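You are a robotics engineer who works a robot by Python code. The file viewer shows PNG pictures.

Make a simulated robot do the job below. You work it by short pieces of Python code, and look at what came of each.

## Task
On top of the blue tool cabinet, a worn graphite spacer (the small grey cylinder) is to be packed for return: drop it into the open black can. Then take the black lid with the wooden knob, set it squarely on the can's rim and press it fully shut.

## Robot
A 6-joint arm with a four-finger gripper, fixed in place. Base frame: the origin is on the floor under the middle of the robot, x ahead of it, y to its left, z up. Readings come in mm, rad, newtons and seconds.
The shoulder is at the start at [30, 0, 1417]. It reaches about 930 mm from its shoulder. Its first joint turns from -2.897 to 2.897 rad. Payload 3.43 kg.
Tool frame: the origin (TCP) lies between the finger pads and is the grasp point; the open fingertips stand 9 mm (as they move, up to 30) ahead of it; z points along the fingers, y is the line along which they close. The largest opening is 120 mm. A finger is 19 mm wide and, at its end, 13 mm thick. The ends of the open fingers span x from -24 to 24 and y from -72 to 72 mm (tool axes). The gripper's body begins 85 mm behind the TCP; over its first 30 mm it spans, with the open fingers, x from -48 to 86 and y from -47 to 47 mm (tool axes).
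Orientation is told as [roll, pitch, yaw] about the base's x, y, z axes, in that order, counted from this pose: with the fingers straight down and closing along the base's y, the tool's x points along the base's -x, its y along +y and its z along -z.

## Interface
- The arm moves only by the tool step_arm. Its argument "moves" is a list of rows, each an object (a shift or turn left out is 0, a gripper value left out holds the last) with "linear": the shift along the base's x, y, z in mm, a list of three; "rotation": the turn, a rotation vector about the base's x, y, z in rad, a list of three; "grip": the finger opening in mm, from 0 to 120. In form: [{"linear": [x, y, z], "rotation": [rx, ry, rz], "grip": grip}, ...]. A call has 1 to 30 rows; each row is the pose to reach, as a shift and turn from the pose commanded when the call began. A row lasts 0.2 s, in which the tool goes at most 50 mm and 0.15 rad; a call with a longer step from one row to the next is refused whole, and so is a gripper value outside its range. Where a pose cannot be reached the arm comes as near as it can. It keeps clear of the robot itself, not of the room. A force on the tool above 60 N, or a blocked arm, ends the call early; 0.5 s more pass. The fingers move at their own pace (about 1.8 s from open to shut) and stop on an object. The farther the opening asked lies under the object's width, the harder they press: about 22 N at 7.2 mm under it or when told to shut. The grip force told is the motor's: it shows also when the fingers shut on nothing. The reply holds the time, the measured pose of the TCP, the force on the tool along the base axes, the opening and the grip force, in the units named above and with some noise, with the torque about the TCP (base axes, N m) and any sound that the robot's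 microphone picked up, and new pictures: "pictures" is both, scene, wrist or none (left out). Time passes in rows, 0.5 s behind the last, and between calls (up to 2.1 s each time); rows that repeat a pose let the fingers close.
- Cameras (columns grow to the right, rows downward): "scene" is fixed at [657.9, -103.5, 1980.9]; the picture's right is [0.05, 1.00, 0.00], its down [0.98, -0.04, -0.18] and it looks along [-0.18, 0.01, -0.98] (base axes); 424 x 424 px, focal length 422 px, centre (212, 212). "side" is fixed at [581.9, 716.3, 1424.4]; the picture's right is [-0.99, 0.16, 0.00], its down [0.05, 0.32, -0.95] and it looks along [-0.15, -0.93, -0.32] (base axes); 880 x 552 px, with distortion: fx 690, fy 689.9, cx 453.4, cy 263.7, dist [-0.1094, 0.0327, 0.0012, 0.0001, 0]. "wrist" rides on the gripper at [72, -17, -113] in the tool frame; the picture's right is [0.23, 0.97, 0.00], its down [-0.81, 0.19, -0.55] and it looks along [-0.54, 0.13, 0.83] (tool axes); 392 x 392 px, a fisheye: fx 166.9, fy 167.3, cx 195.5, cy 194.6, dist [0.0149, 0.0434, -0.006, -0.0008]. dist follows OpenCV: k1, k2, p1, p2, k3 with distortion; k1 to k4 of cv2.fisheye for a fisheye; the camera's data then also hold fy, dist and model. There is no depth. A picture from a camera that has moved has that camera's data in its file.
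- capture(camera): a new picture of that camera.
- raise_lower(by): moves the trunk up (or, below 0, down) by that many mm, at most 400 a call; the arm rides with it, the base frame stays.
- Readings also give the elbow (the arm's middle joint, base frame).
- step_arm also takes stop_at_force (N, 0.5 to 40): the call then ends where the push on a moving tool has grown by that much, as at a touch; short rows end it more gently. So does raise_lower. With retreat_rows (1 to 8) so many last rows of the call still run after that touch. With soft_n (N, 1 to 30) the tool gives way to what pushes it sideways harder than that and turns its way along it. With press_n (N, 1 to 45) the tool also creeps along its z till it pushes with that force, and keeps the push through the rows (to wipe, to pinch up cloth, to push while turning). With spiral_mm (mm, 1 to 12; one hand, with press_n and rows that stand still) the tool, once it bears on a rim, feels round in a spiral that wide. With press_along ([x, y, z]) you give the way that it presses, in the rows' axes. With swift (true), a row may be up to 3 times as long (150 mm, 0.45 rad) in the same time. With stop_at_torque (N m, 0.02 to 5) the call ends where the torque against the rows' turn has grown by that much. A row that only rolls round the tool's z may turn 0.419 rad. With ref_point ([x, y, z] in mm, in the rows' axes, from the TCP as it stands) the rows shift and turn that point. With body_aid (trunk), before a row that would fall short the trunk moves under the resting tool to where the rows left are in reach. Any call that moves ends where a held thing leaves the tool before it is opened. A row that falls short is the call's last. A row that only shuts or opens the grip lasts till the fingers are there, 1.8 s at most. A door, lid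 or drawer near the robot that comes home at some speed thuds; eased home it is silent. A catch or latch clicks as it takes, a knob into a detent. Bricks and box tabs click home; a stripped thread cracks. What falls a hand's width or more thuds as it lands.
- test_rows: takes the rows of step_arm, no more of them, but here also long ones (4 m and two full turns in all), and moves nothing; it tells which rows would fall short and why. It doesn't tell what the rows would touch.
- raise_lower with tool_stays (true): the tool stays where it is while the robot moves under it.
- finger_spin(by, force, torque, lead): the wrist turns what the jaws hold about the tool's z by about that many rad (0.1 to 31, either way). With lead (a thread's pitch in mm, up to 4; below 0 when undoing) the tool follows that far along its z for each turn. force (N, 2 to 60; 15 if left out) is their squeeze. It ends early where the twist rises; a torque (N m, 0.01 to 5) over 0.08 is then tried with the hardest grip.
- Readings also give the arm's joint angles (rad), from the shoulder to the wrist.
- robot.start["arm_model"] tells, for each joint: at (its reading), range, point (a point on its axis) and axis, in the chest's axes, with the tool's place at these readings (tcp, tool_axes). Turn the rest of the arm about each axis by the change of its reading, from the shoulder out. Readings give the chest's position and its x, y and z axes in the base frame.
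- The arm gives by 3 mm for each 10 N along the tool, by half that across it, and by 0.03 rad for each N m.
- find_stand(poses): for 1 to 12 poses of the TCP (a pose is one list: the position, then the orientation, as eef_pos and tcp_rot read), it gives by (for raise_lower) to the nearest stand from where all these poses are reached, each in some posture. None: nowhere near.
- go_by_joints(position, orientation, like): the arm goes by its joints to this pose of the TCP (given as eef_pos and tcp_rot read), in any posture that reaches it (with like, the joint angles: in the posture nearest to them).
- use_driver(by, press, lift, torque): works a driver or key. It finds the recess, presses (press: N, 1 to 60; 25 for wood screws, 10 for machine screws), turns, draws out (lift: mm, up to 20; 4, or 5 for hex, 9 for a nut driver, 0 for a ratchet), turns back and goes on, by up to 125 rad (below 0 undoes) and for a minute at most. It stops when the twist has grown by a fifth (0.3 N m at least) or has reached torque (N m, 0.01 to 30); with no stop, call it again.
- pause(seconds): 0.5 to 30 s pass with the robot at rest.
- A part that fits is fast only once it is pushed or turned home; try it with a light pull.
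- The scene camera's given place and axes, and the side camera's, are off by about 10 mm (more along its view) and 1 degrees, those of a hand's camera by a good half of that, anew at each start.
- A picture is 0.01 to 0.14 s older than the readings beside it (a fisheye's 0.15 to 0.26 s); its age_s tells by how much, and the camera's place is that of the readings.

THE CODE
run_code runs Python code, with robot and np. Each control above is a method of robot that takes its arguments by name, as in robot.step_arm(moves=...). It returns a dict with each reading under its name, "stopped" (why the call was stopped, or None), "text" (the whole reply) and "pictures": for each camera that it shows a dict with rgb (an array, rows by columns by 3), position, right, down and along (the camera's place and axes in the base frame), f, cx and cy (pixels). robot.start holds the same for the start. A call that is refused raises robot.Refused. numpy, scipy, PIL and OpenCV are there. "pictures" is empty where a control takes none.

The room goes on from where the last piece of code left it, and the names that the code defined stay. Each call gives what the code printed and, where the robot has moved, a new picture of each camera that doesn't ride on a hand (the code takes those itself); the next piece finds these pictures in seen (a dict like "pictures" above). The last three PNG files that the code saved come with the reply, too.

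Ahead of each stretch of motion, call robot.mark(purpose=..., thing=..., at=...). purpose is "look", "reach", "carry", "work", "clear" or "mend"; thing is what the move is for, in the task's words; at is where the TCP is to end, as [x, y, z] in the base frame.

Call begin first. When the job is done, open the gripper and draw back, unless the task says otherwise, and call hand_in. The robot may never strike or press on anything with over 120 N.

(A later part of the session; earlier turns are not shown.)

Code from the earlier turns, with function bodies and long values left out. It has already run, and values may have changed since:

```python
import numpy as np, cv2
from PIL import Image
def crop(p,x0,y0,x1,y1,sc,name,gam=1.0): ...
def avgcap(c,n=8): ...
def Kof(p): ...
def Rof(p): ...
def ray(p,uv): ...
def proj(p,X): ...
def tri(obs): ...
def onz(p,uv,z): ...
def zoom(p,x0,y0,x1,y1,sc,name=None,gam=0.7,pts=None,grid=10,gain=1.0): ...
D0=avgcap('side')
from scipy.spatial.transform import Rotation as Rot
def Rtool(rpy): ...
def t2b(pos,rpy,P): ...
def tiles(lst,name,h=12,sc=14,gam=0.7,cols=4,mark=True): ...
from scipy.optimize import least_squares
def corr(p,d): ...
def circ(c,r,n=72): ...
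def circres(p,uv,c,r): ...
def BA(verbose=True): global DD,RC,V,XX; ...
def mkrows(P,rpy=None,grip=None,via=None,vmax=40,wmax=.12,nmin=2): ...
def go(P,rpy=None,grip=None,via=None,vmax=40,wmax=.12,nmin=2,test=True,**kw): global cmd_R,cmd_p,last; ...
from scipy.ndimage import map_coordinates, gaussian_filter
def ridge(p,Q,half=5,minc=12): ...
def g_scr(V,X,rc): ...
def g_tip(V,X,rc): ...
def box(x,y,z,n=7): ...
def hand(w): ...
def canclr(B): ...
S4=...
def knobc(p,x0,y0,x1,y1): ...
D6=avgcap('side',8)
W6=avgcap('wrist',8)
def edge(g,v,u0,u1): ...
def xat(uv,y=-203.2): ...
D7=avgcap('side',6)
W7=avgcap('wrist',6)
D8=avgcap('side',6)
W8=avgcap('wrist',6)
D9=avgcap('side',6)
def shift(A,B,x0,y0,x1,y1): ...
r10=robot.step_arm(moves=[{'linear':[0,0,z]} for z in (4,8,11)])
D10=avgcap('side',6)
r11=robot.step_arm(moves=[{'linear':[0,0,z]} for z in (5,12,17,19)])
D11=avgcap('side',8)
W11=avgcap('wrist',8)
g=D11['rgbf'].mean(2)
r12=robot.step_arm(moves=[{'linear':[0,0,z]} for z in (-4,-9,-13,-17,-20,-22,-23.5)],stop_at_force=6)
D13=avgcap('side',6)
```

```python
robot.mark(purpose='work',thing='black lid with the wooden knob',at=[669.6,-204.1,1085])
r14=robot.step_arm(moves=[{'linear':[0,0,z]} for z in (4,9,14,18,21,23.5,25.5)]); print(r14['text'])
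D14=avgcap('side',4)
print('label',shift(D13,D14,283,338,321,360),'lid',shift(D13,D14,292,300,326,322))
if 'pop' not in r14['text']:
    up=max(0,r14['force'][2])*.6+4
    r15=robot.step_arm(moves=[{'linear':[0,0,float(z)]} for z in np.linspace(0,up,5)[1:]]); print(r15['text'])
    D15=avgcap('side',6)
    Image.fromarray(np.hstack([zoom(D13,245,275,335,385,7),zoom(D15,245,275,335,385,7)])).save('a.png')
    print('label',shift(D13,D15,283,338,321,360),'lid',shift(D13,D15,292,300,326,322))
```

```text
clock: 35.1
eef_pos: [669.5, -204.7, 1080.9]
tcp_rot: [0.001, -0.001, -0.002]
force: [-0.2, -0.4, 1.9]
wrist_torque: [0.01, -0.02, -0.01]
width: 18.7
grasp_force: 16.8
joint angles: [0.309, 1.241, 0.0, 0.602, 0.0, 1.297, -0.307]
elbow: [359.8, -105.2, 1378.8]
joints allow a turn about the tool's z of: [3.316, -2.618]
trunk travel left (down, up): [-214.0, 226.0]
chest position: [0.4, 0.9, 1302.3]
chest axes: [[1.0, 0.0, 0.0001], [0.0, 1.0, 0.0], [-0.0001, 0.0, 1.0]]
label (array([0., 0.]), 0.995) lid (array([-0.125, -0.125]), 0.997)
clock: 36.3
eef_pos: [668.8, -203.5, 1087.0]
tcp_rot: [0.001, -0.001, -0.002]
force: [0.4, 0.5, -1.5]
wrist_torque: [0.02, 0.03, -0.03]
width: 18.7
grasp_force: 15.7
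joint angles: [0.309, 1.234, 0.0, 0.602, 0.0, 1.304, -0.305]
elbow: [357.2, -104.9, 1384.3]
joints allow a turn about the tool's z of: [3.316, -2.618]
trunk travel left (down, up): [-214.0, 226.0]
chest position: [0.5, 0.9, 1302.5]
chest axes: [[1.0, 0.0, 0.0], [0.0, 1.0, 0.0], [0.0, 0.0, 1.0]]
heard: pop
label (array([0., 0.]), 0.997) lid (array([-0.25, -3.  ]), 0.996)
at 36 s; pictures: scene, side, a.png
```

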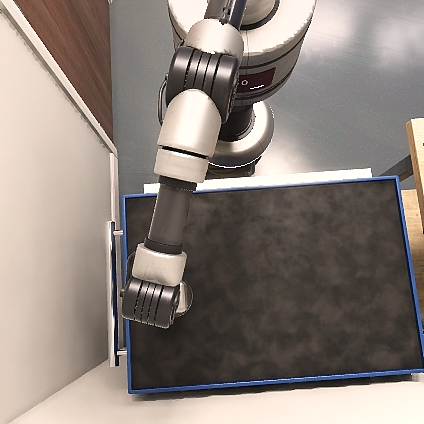

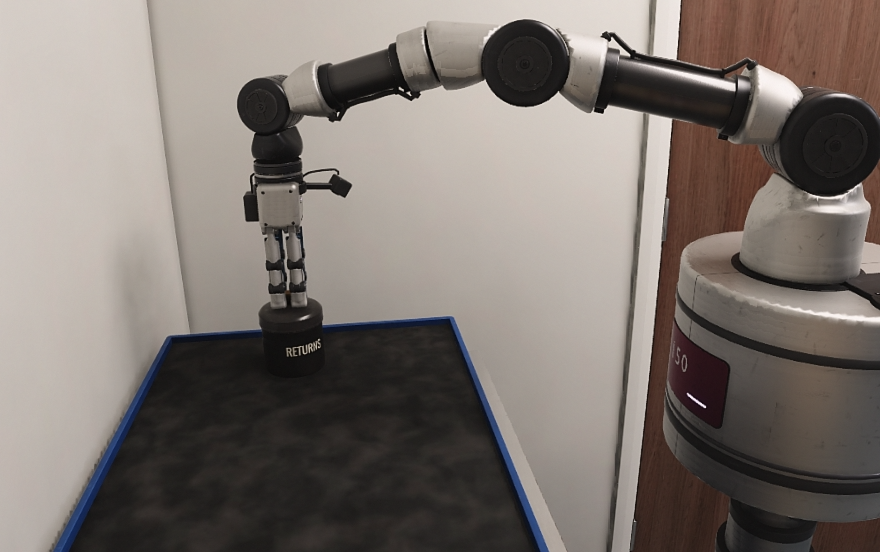

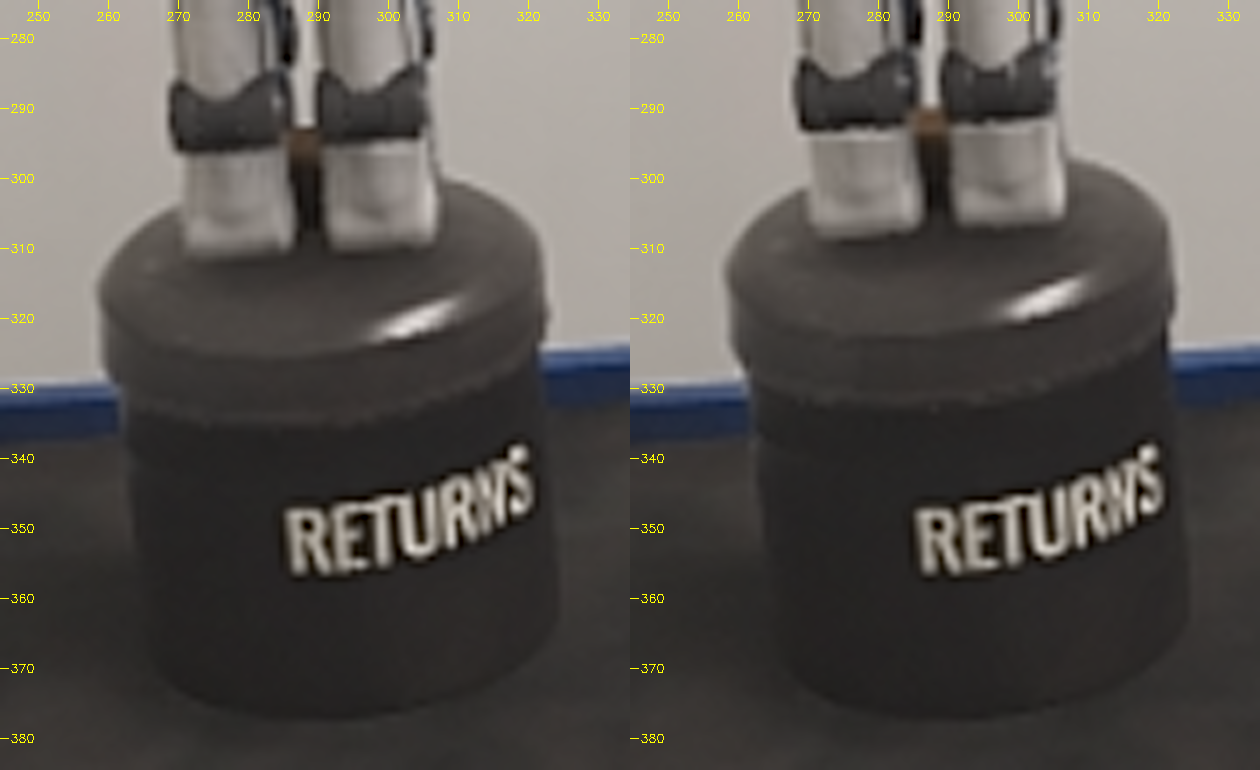

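```python
robot.mark(purpose='mend',thing='black lid with the wooden knob',at=[669.4,-204.1,1082])
r16=robot.step_arm(moves=[{'linear':[0,0,z]} for z in (5,11,14,14,14,14)]); print(r16['text'])
r17=robot.step_arm(moves=[{'linear':[0,0,z]} for z in (-3,-7,-11,-15,-18)]); print(r17['text'])
if r17['eef_pos'][2]<1084.8 and not r17['stopped']:
    robot.mark(purpose='work',thing='black lid with the wooden knob',at=[669.4,-204.1,1081])
    r18=robot.step_arm(moves=[{'linear':[0,0,0]}]*10,press_n=45); print(r18['text'])
    D18=avgcap('side',6)
    up=r18['force'][2]*.58
    r19=robot.step_arm(moves=[{'linear':[0,0,float(up*f)]} for f in (.15,.38,.62,.82,.94,1,1,1,1)]); print(r19['text'])
    D19=avgcap('side',6)
    Image.fromarray(np.hstack([zoom(D18,245,275,335,385,7),zoom(D19,245,275,335,385,7)])).save('a.png')
    for D_ in (D18,D19): print('label',shift(D8,D_,283,338,321,360),'lid',shift(D8,D_,292,300,326,322),shift(D8,D_,254,302,272,327))
```

```text
clock: 37.5
eef_pos: [668.1, -205.3, 1099.0]
tcp_rot: [0.001, 0.001, -0.002]
force: [0.3, -0.4, -0.7]
mean force: [0.18, 0.26, -0.26]
wrist_torque: [-0.01, -0.01, 0.0]
width: 18.7
grasp_force: 17.0
joint angles: [0.309, 1.22, 0.0, 0.59, 0.0, 1.332, -0.305]
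elbow: [357.7, -105.5, 1390.4]
joints allow a turn about the tool's z of: [3.316, -2.618]
trunk travel left (down, up): [-214.0, 226.0]
chest position: [0.5, 0.9, 1302.5]
chest axes: [[1.0, 0.0, 0.0], [0.0, 1.0, 0.0], [0.0, 0.0, 1.0]]
clock: 39.1
eef_pos: [669.2, -204.5, 1081.9]
tcp_rot: [0.001, -0.001, -0.002]
force: [-0.7, 0.1, 1.5]
wrist_torque: [0.0, 0.02, -0.01]
width: 18.7
grasp_force: 16.9
joint angles: [0.309, 1.243, 0.0, 0.597, 0.0, 1.302, -0.305]
elbow: [361.6, -104.3, 1384.9]
joints allow a turn about the tool's z of: [3.316, -2.618]
trunk travel left (down, up): [-214.0, 226.0]
chest position: [0.4, 0.9, 1302.5]
chest axes: [[1.0, 0.0, 0.0001], [0.0, 1.0, 0.0], [-0.0001, 0.0, 1.0]]
clock: 41.2
eef_pos: [668.8, -203.6, 1080.6]
tcp_rot: [-0.002, -0.01, -0.001]
force: [-1.6, 0.6, 45.4]
mean force: [-0.84, 1.07, 33.0]
wrist_torque: [0.2, 0.46, 0.0]
width: 18.7
grasp_force: 16.3
joint angles: [0.309, 1.258, 0.0, 0.574, 0.0, 1.302, -0.307]
elbow: [361.4, -104.3, 1375.7]
joints allow a turn about the tool's z of: [3.316, -2.618]
trunk travel left (down, up): [-214.0, 226.0]
chest position: [-3.8, 1.9, 1302.1]
chest axes: [[1.0, 0.0, 0.0035], [0.0, 1.0, -0.0011], [-0.0035, 0.0011, 1.0]]
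heard: snap
clock: 43.1
eef_pos: [669.0, -204.1, 1080.8]
tcp_rot: [0.001, 0.0, -0.002]
force: [-0.8, -0.4, -0.2]
mean force: [0.19, -0.24, -0.13]
wrist_torque: [-0.02, 0.01, 0.01]
width: 18.7
grasp_force: 16.5
joint angles: [0.309, 1.243, 0.0, 0.6, 0.0, 1.299, -0.307]
elbow: [361.1, -103.3, 1379.5]
joints allow a turn about the tool's z of: [3.316, -2.618]
trunk travel left (down, up): [-214.0, 226.0]
chest position: [-0.1, 0.0, 1302.7]
chest axes: [[1.0, 0.0, 0.0], [0.0, 1.0, 0.0001], [0.0, -0.0001, 1.0]]
label (array([0.25, 0.  ]), 0.974) lid (array([ 0.25, -0.5 ]), 0.996) (array([ 0.25 , -0.625]), 0.999)
label (array([ 0.25, -0.25]), 0.955) lid (array([ 0.25, -0.75]), 0.996) (array([ 0.25 , -0.625]), 0.999)
at 43 s; pictures: scene, side, a.png
```

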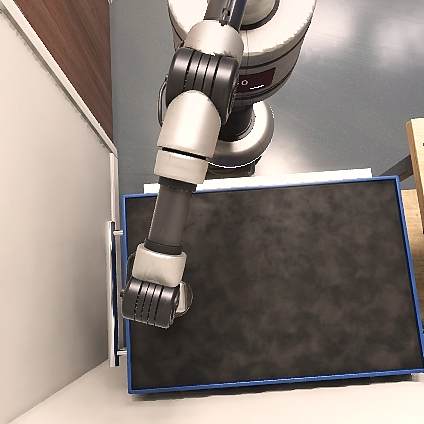

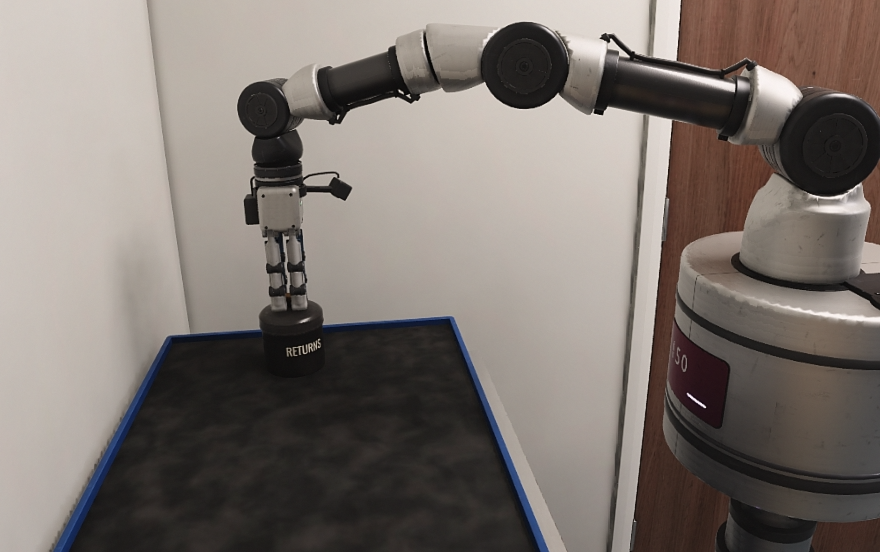

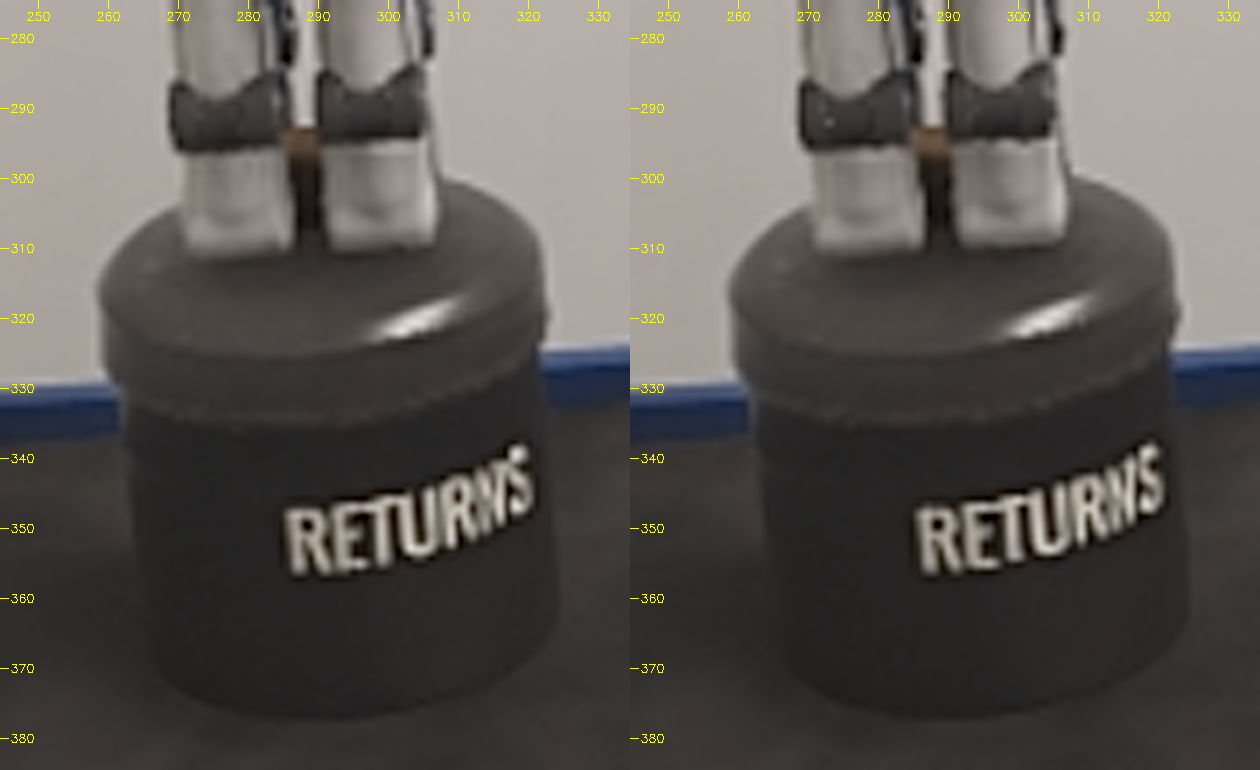

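```python
W19=avgcap('wrist',10); S19=avgcap('scene',4)
def ecc(A,B,x0,y0,x1,y1,sg=1.0):
    a=gaussian_filter(A['rgbf'].mean(2),sg);b=gaussian_filter(B['rgbf'].mean(2),sg)
    yy,xx=np.mgrid[y0:y1,x0:x1];t=a[y0:y1,x0:x1].ravel();s0=shift(A,B,x0,y0,x1,y1)[0]
    bb=b[y0-24:y1+24,x0-24:x1+24]
    f=lambda p:map_coordinates(bb,[(yy-y0+24+p[1]).ravel(),(xx-x0+24+p[0]).ravel()],order=3)*p[2]+p[3]-t
    return least_squares(f,[*s0,1,0]).x[:2].round(2)
for n,D_ in (('touch',D7),('p1 10N',D9),('p2',D13),('p2 2N',D14),('p3',D18),('p3 0N',D19)):
    print(n,'label',ecc(D8,D_,283,338,321,360),'lidR',ecc(D8,D_,308,297,326,321),'lidL',ecc(D8,D_,254,302,269,327),'knuck',ecc(D8,D_,262,255,310,298),'body',ecc(D8,D_,255,185,305,230),'cab',ecc(D8,D_,440,305,470,335))
def wshift(A,B):
    pa=corr(A,DD[2]);a=gaussian_filter(A['rgbf'].mean(2),.8);b=gaussian_filter(B['rgbf'].mean(2),.8)
    yy,xx=np.mgrid[10:260:2,60:385:2];uv=np.c_[xx.ravel(),yy.ravel()]
    uv=uv[(np.hypot(*(uv-195).T)<185)&~((uv[:,0]>135)&(uv[:,0]<262)&(uv[:,1]>100))&~((uv[:,0]>105)&(uv[:,0]<295)&(uv[:,1]>190))]
    X=onz(pa,uv,959.5);ok=(X[:,0]>430)&(X[:,0]<860)&(X[:,1]>-308)&(X[:,1]<300);uv,X=uv[ok],X[ok];t=a[uv[:,1],uv[:,0]]
    def f(p):
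        q=corr(pa,np.r_[0,0,0,p[3:6]*.001]);q['position']=pa['position']+p[:3];Q=proj(q,X)
        return map_coordinates(b,[Q[:,1],Q[:,0]],order=3)*p[6]+p[7]-t
    return least_squares(f,[0,0,0,0,0,0,1,0],loss='soft_l1').x.round(2)
print('touch',wshift(W8,W7));print('now',wshift(W8,W19))
```

```text
touch label [-0.18 -0.04] lidR [-0.18 -0.56] lidL [-0.25 -0.48] knuck [-0.43 -0.7 ] body [-1.04 -0.75] cab [0.01 0.  ]
p1 10N label [-0.05 -0.03] lidR [-0.06 -0.06] lidL [-0.08  0.01] knuck [-0.25 -0.05] body [-0.67 -0.01] cab [0.01 0.  ]
p2 label [ 0.23 -0.02] lidR [ 0.21 -0.47] lidL [ 0.24 -0.57] knuck [ 0.22 -0.46] body [ 0.26 -0.48] cab [-0.  0.]
p2 2N label [ 0.18 -0.09] lidR [ 0.16 -0.59] lidL [ 0.14 -0.54] knuck [-0.15 -0.55] body [-0.74 -0.53] cab [0.01 0.01]
p3 label [ 0.21 -0.05] lidR [ 0.21 -0.48] lidL [ 0.24 -0.59] knuck [ 0.17 -0.46] body [ 0.21 -0.52] cab [0. 0.]
p3 0N label [ 0.3  -0.29] lidR [ 0.28 -0.78] lidL [ 0.34 -0.69] knuck [-0.09 -0.73] body [-0.76 -0.65] cab [-0. -0.]
touch [ 1.04 -0.66  1.12 -6.56 -4.55 -2.98  1.    0.48]
now [ 0.63 -0.74  1.14 -8.41 -2.11 -2.03  0.98  0.14]
at 43 s; pictures: none, as the robot has not moved
```

```python
robot.mark(purpose='work',thing='black lid with the wooden knob',at=[669.1,-204.1,1082.5])
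r20=robot.step_arm(moves=[{'linear':[0,0,z]} for z in (.6,1,1,1,1)]); print(r20['text'])
D20=avgcap('side',8)
for n,D_ in (('p3 0N',D19),('pull',D20)):
    print(n,'label',ecc(D18,D_,283,338,321,360),'foot',ecc(D18,D_,270,368,320,383),'lidR',ecc(D18,D_,308,297,326,321),'lidL',ecc(D18,D_,254,302,269,327),'knuck',ecc(D18,D_,262,255,310,298))
```

```text
clock: 44.2
eef_pos: [670.3, -204.2, 1082.9]
tcp_rot: [0.001, 0.0, -0.002]
force: [0.1, 0.0, 0.0]
mean force: [0.07, 0.14, 0.11]
wrist_torque: [0.01, -0.01, 0.01]
width: 18.7
grasp_force: 16.9
joint angles: [0.309, 1.241, 0.0, 0.6, 0.0, 1.3, -0.307]
elbow: [356.5, -104.8, 1379.5]
joints allow a turn about the tool's z of: [3.316, -2.618]
trunk travel left (down, up): [-214.0, 226.0]
chest position: [-0.2, 0.1, 1302.8]
chest axes: [[1.0, 0.0, 0.0], [0.0, 1.0, 0.0], [0.0, 0.0, 1.0]]
heard: pop
p3 0N label [ 0.08 -0.25] foot [-0.19 -0.19] lidR [ 0.07 -0.3 ] lidL [ 0.11 -0.11] knuck [-0.27 -0.27]
pull label [ 0.09 -0.2 ] foot [-0.12 -0.14] lidR [-0.06 -1.02] lidL [-0.05 -0.9 ] knuck [-0.38 -1.08]
at 44 s; pictures: scene, side
```

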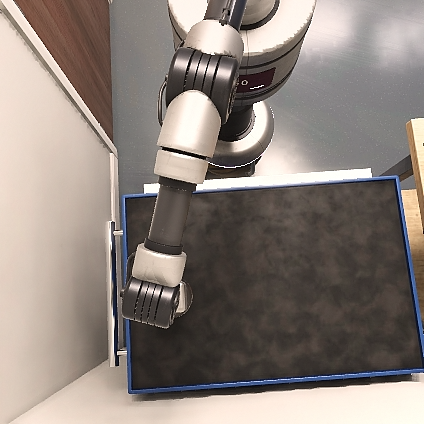

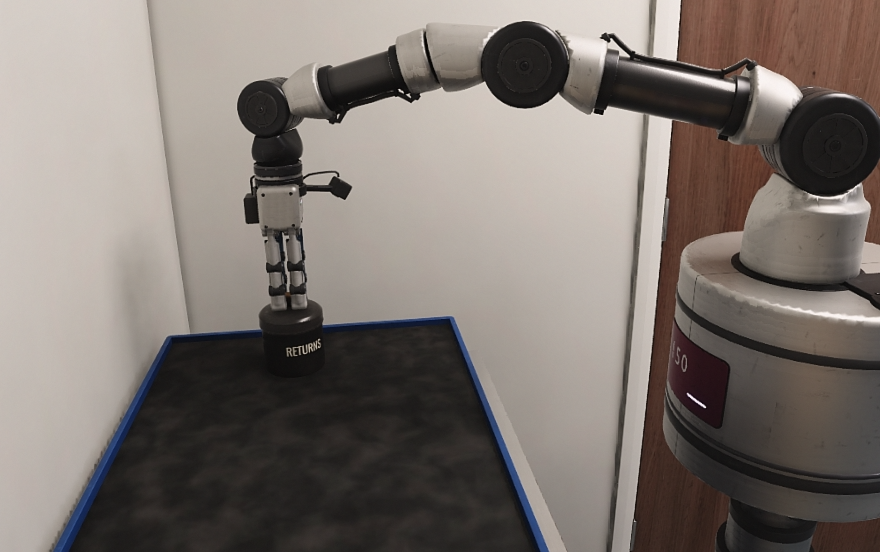

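```python
def depth(D_):
    l=ecc(D8,D_,283,338,321,360);a=ecc(D8,D_,308,297,326,321);b=ecc(D8,D_,254,302,269,327)
    return 'label',l,'above first seat mm (R,L)',round(-(a[1]-l[1])/.67,2),round(-(b[1]-l[1])/.67,2)
def brief(r): return [r['eef_pos'],r['force'],r.get('mean force'),r['wrist_torque'],[l for l in r['text'].split('\n') if 'heard' in l],r['stopped']]
print('now',depth(D20))
robot.mark(purpose='mend',thing='black lid with the wooden knob',at=[669.3,-204.2,1081.5])
r=robot.step_arm(moves=[{'linear':[0,0,z]} for z in (6,16,25,28,24,16,9,4,1,0,0,0)]); print(brief(r),depth(avgcap('side',6)))
robot.mark(purpose='work',thing='black lid with the wooden knob',at=[669.3,-204.2,1080.5])
if not r['stopped'] and abs(r['force'][2])<4:
    for F in (8,20,45):
        r=robot.step_arm(moves=[{'linear':[0,0,0]}]*(5 if F<45 else 8),press_n=F); Dp=avgcap('side',6); print(F,brief(r),depth(Dp))
r21=r
Image.fromarray(np.hstack([zoom(D8,245,275,335,385,7),zoom(Dp,245,275,335,385,7)])).save('a.png')
```

```text
now ('label', array([ 0.3 , -0.24]), 'above first seat mm (R,L)', np.float64(1.88), np.float64(1.87))
[[670.4, -204.3, 1082.9], [0.6, -0.1, 1.2], [-0.07, -0.1, 0.58], [0.03, 0.0, 0.03], [], None] ('label', array([ 0.3 , -0.24]), 'above first seat mm (R,L)', np.float64(1.85), np.float64(1.81))
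8 [[670.3, -203.4, 1080.8], [-0.5, 0.6, 7.3], [-0.27, 0.41, 5.29], [0.04, 0.03, 0.0], ['heard: snap'], None] ('label', array([ 0.25, -0.25]), 'above first seat mm (R,L)', np.float64(0.69), np.float64(0.72))
20 [[670.2, -203.4, 1080.8], [-0.4, 0.2, 21.0], [0.08, 0.15, 16.32], [0.08, 0.24, 0.02], [], None] ('label', array([ 0.26, -0.22]), 'above first seat mm (R,L)', np.float64(0.69), np.float64(0.75))
45 [[670.1, -203.4, 1080.7], [-0.6, 0.6, 42.5], [-1.31, 0.3, 39.44], [0.18, 0.45, 0.01], [], None] ('label', array([ 0.27, -0.18]), 'above first seat mm (R,L)', np.float64(0.61), np.float64(0.78))
at 51 s; pictures: scene, side, a.png
```

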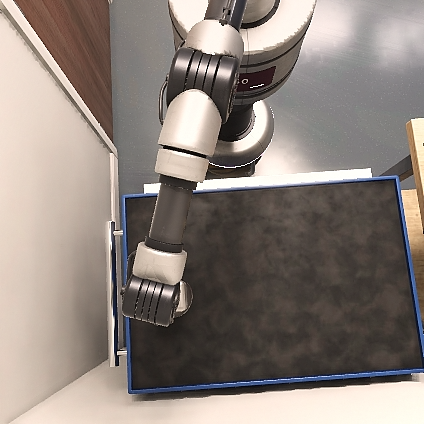

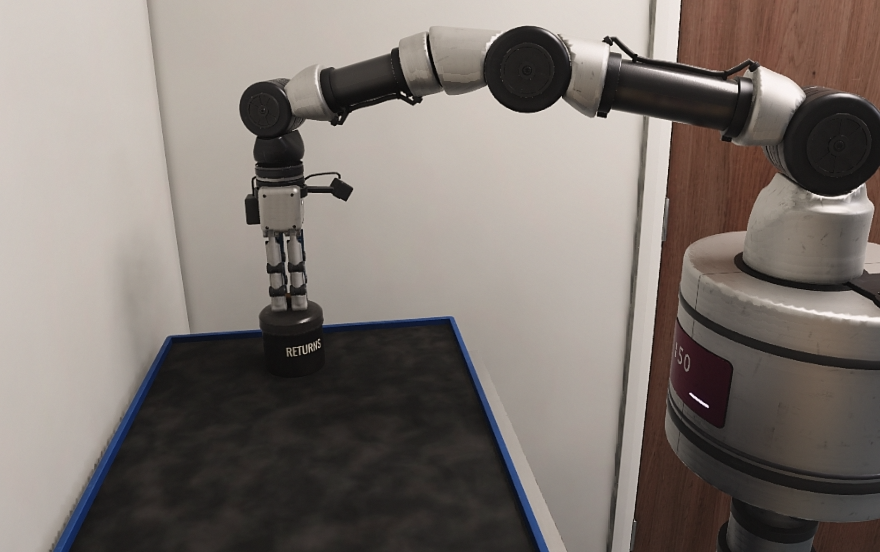

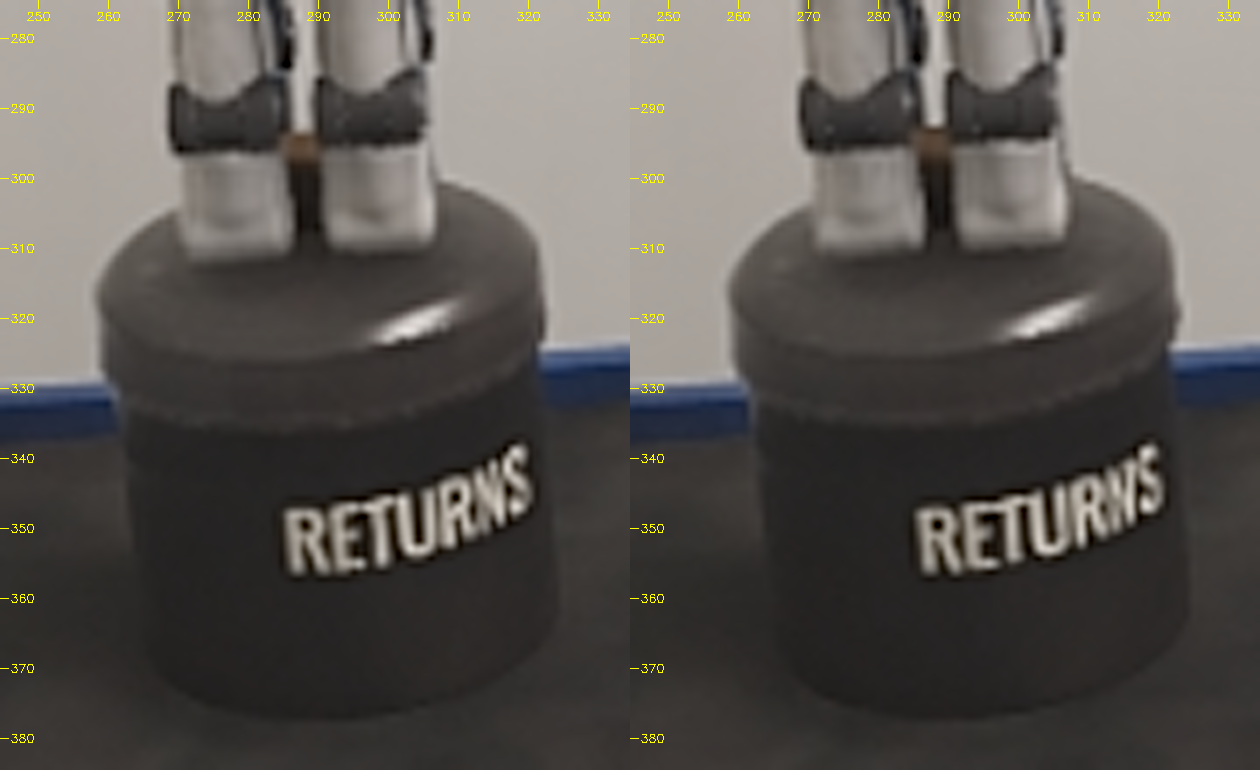

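```python
robot.mark(purpose='clear',thing='black lid with the wooden knob',at=[560,-204,1190])
rows=[{'linear':[0,0,z]} for z in (4,10,16,21,23.5)]+[{'linear':[0,0,23.5],'grip':46}]
r22=robot.step_arm(moves=rows); print(r22['text'])
if r22['width']>40 and 'pop' not in r22['text']:
    cmd_p=np.array(r22['eef_pos'])-[0,0,max(0,r22['force'][2])*.6]; cmd_R=Rot.identity()
    go([560,-204,1190],grip=100,via=[[668,-204,1150]],vmax=36)
DF=avgcap('side',8);SF=avgcap('scene',6);WF=avgcap('wrist',6)
print(depth(DF))
Image.fromarray(np.hstack([zoom(D0,245,275,335,385,7),zoom(DF,245,275,335,385,7)])).save('a.png')
Image.fromarray(np.hstack([zoom(S4,140,265,210,350,7),zoom(SF,140,265,210,350,7)])).save('b.png')
zoom(WF,110,110,290,270,5,'w.png',gain=1.5)
```

```text
clock: 52.7
eef_pos: [670.4, -203.6, 1080.6]
tcp_rot: [0.0, -0.007, -0.002]
force: [0.7, -0.7, 5.6]
wrist_torque: [0.1, 0.0, -0.02]
width: 45.3
grasp_force: 0.0
joint angles: [0.311, 1.237, 0.0, 0.613, 0.002, 1.286, -0.309]
elbow: [358.7, -103.9, 1383.2]
joints allow a turn about the tool's z of: [3.316, -2.618]
trunk travel left (down, up): [-214.0, 226.0]
chest position: [-0.6, 0.8, 1301.2]
chest axes: [[1.0, 0.0, 0.0004], [0.0, 1.0, 0.0], [-0.0004, 0.0, 1.0]]
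clock: 54.6
eef_pos: [558.4, -204.8, 1191.2]
tcp_rot: [-0.001, -0.001, -0.003]
force: [-0.4, -0.3, 0.2]
wrist_torque: [-0.02, -0.01, -0.05]
width: 99.5
grasp_force: 0.1
joint angles: [0.368, 0.702, 0.0, 1.319, 0.0, 1.119, -0.367]
elbow: [269.0, -91.4, 1547.3]
joints allow a turn about the tool's z of: [3.316, -2.618]
trunk travel left (down, up): [-214.0, 226.0]
chest position: [-0.2, 0.8, 1301.2]
chest axes: [[1.0, 0.0, 0.0], [0.0, 1.0, 0.0], [0.0, 0.0, 1.0]]
('label', array([0.12, 0.21]), 'above first seat mm (R,L)', np.float64(0.85), np.float64(0.48))
at 55 s; pictures: scene, side, a.png, b.png, w.png
```

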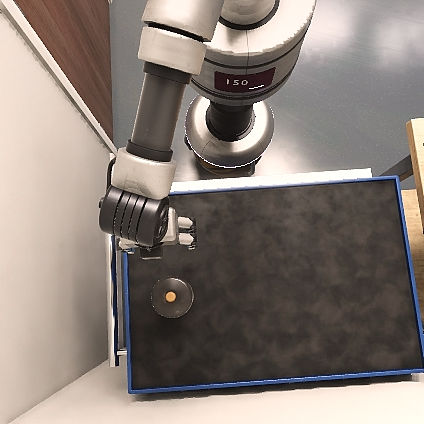

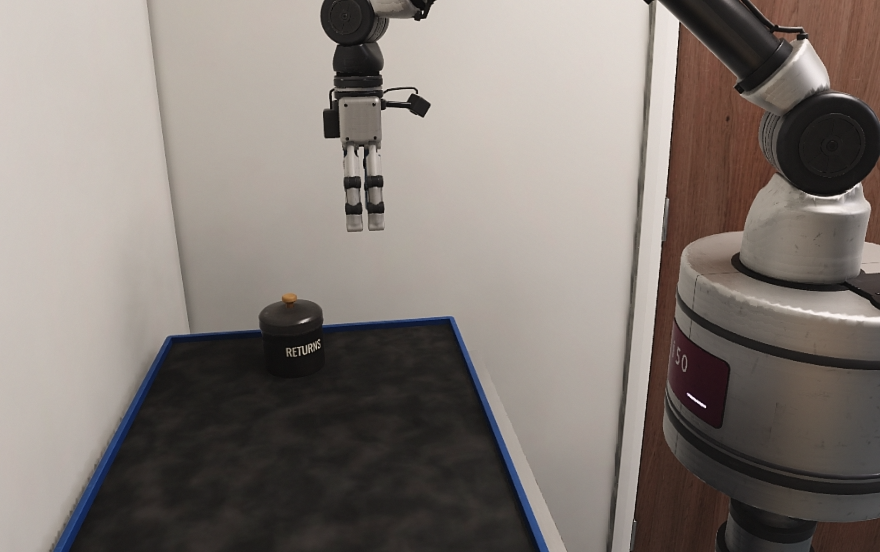

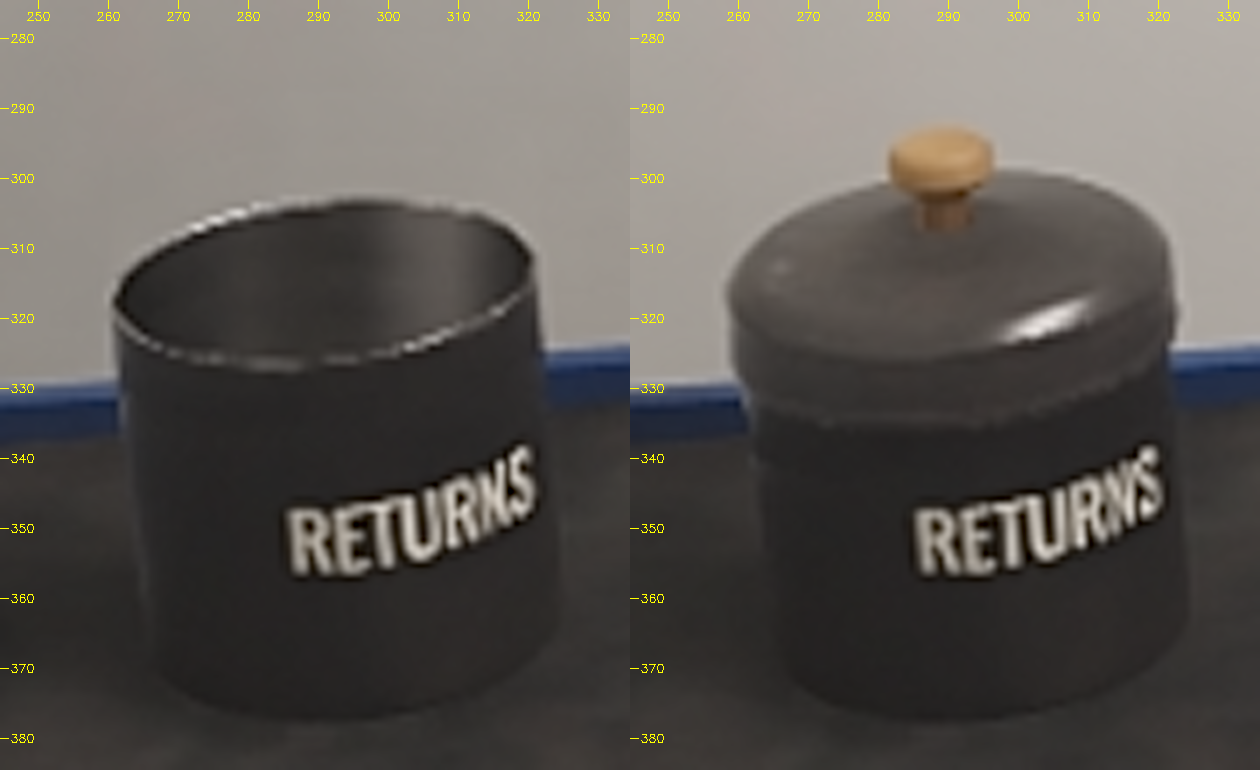

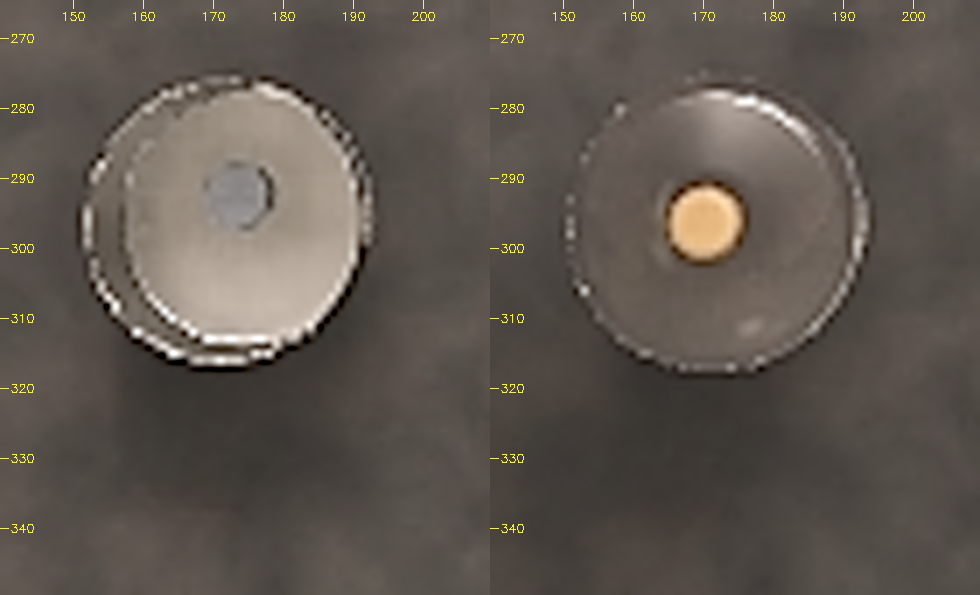

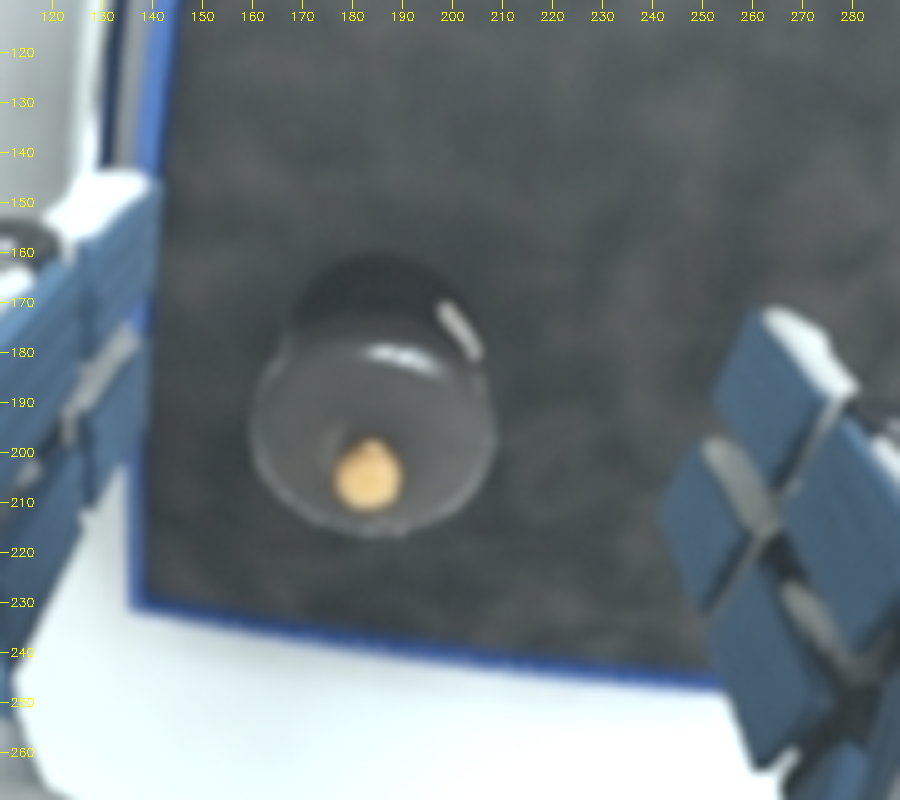

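Request:
hand_in()

```text
Handed in.
```

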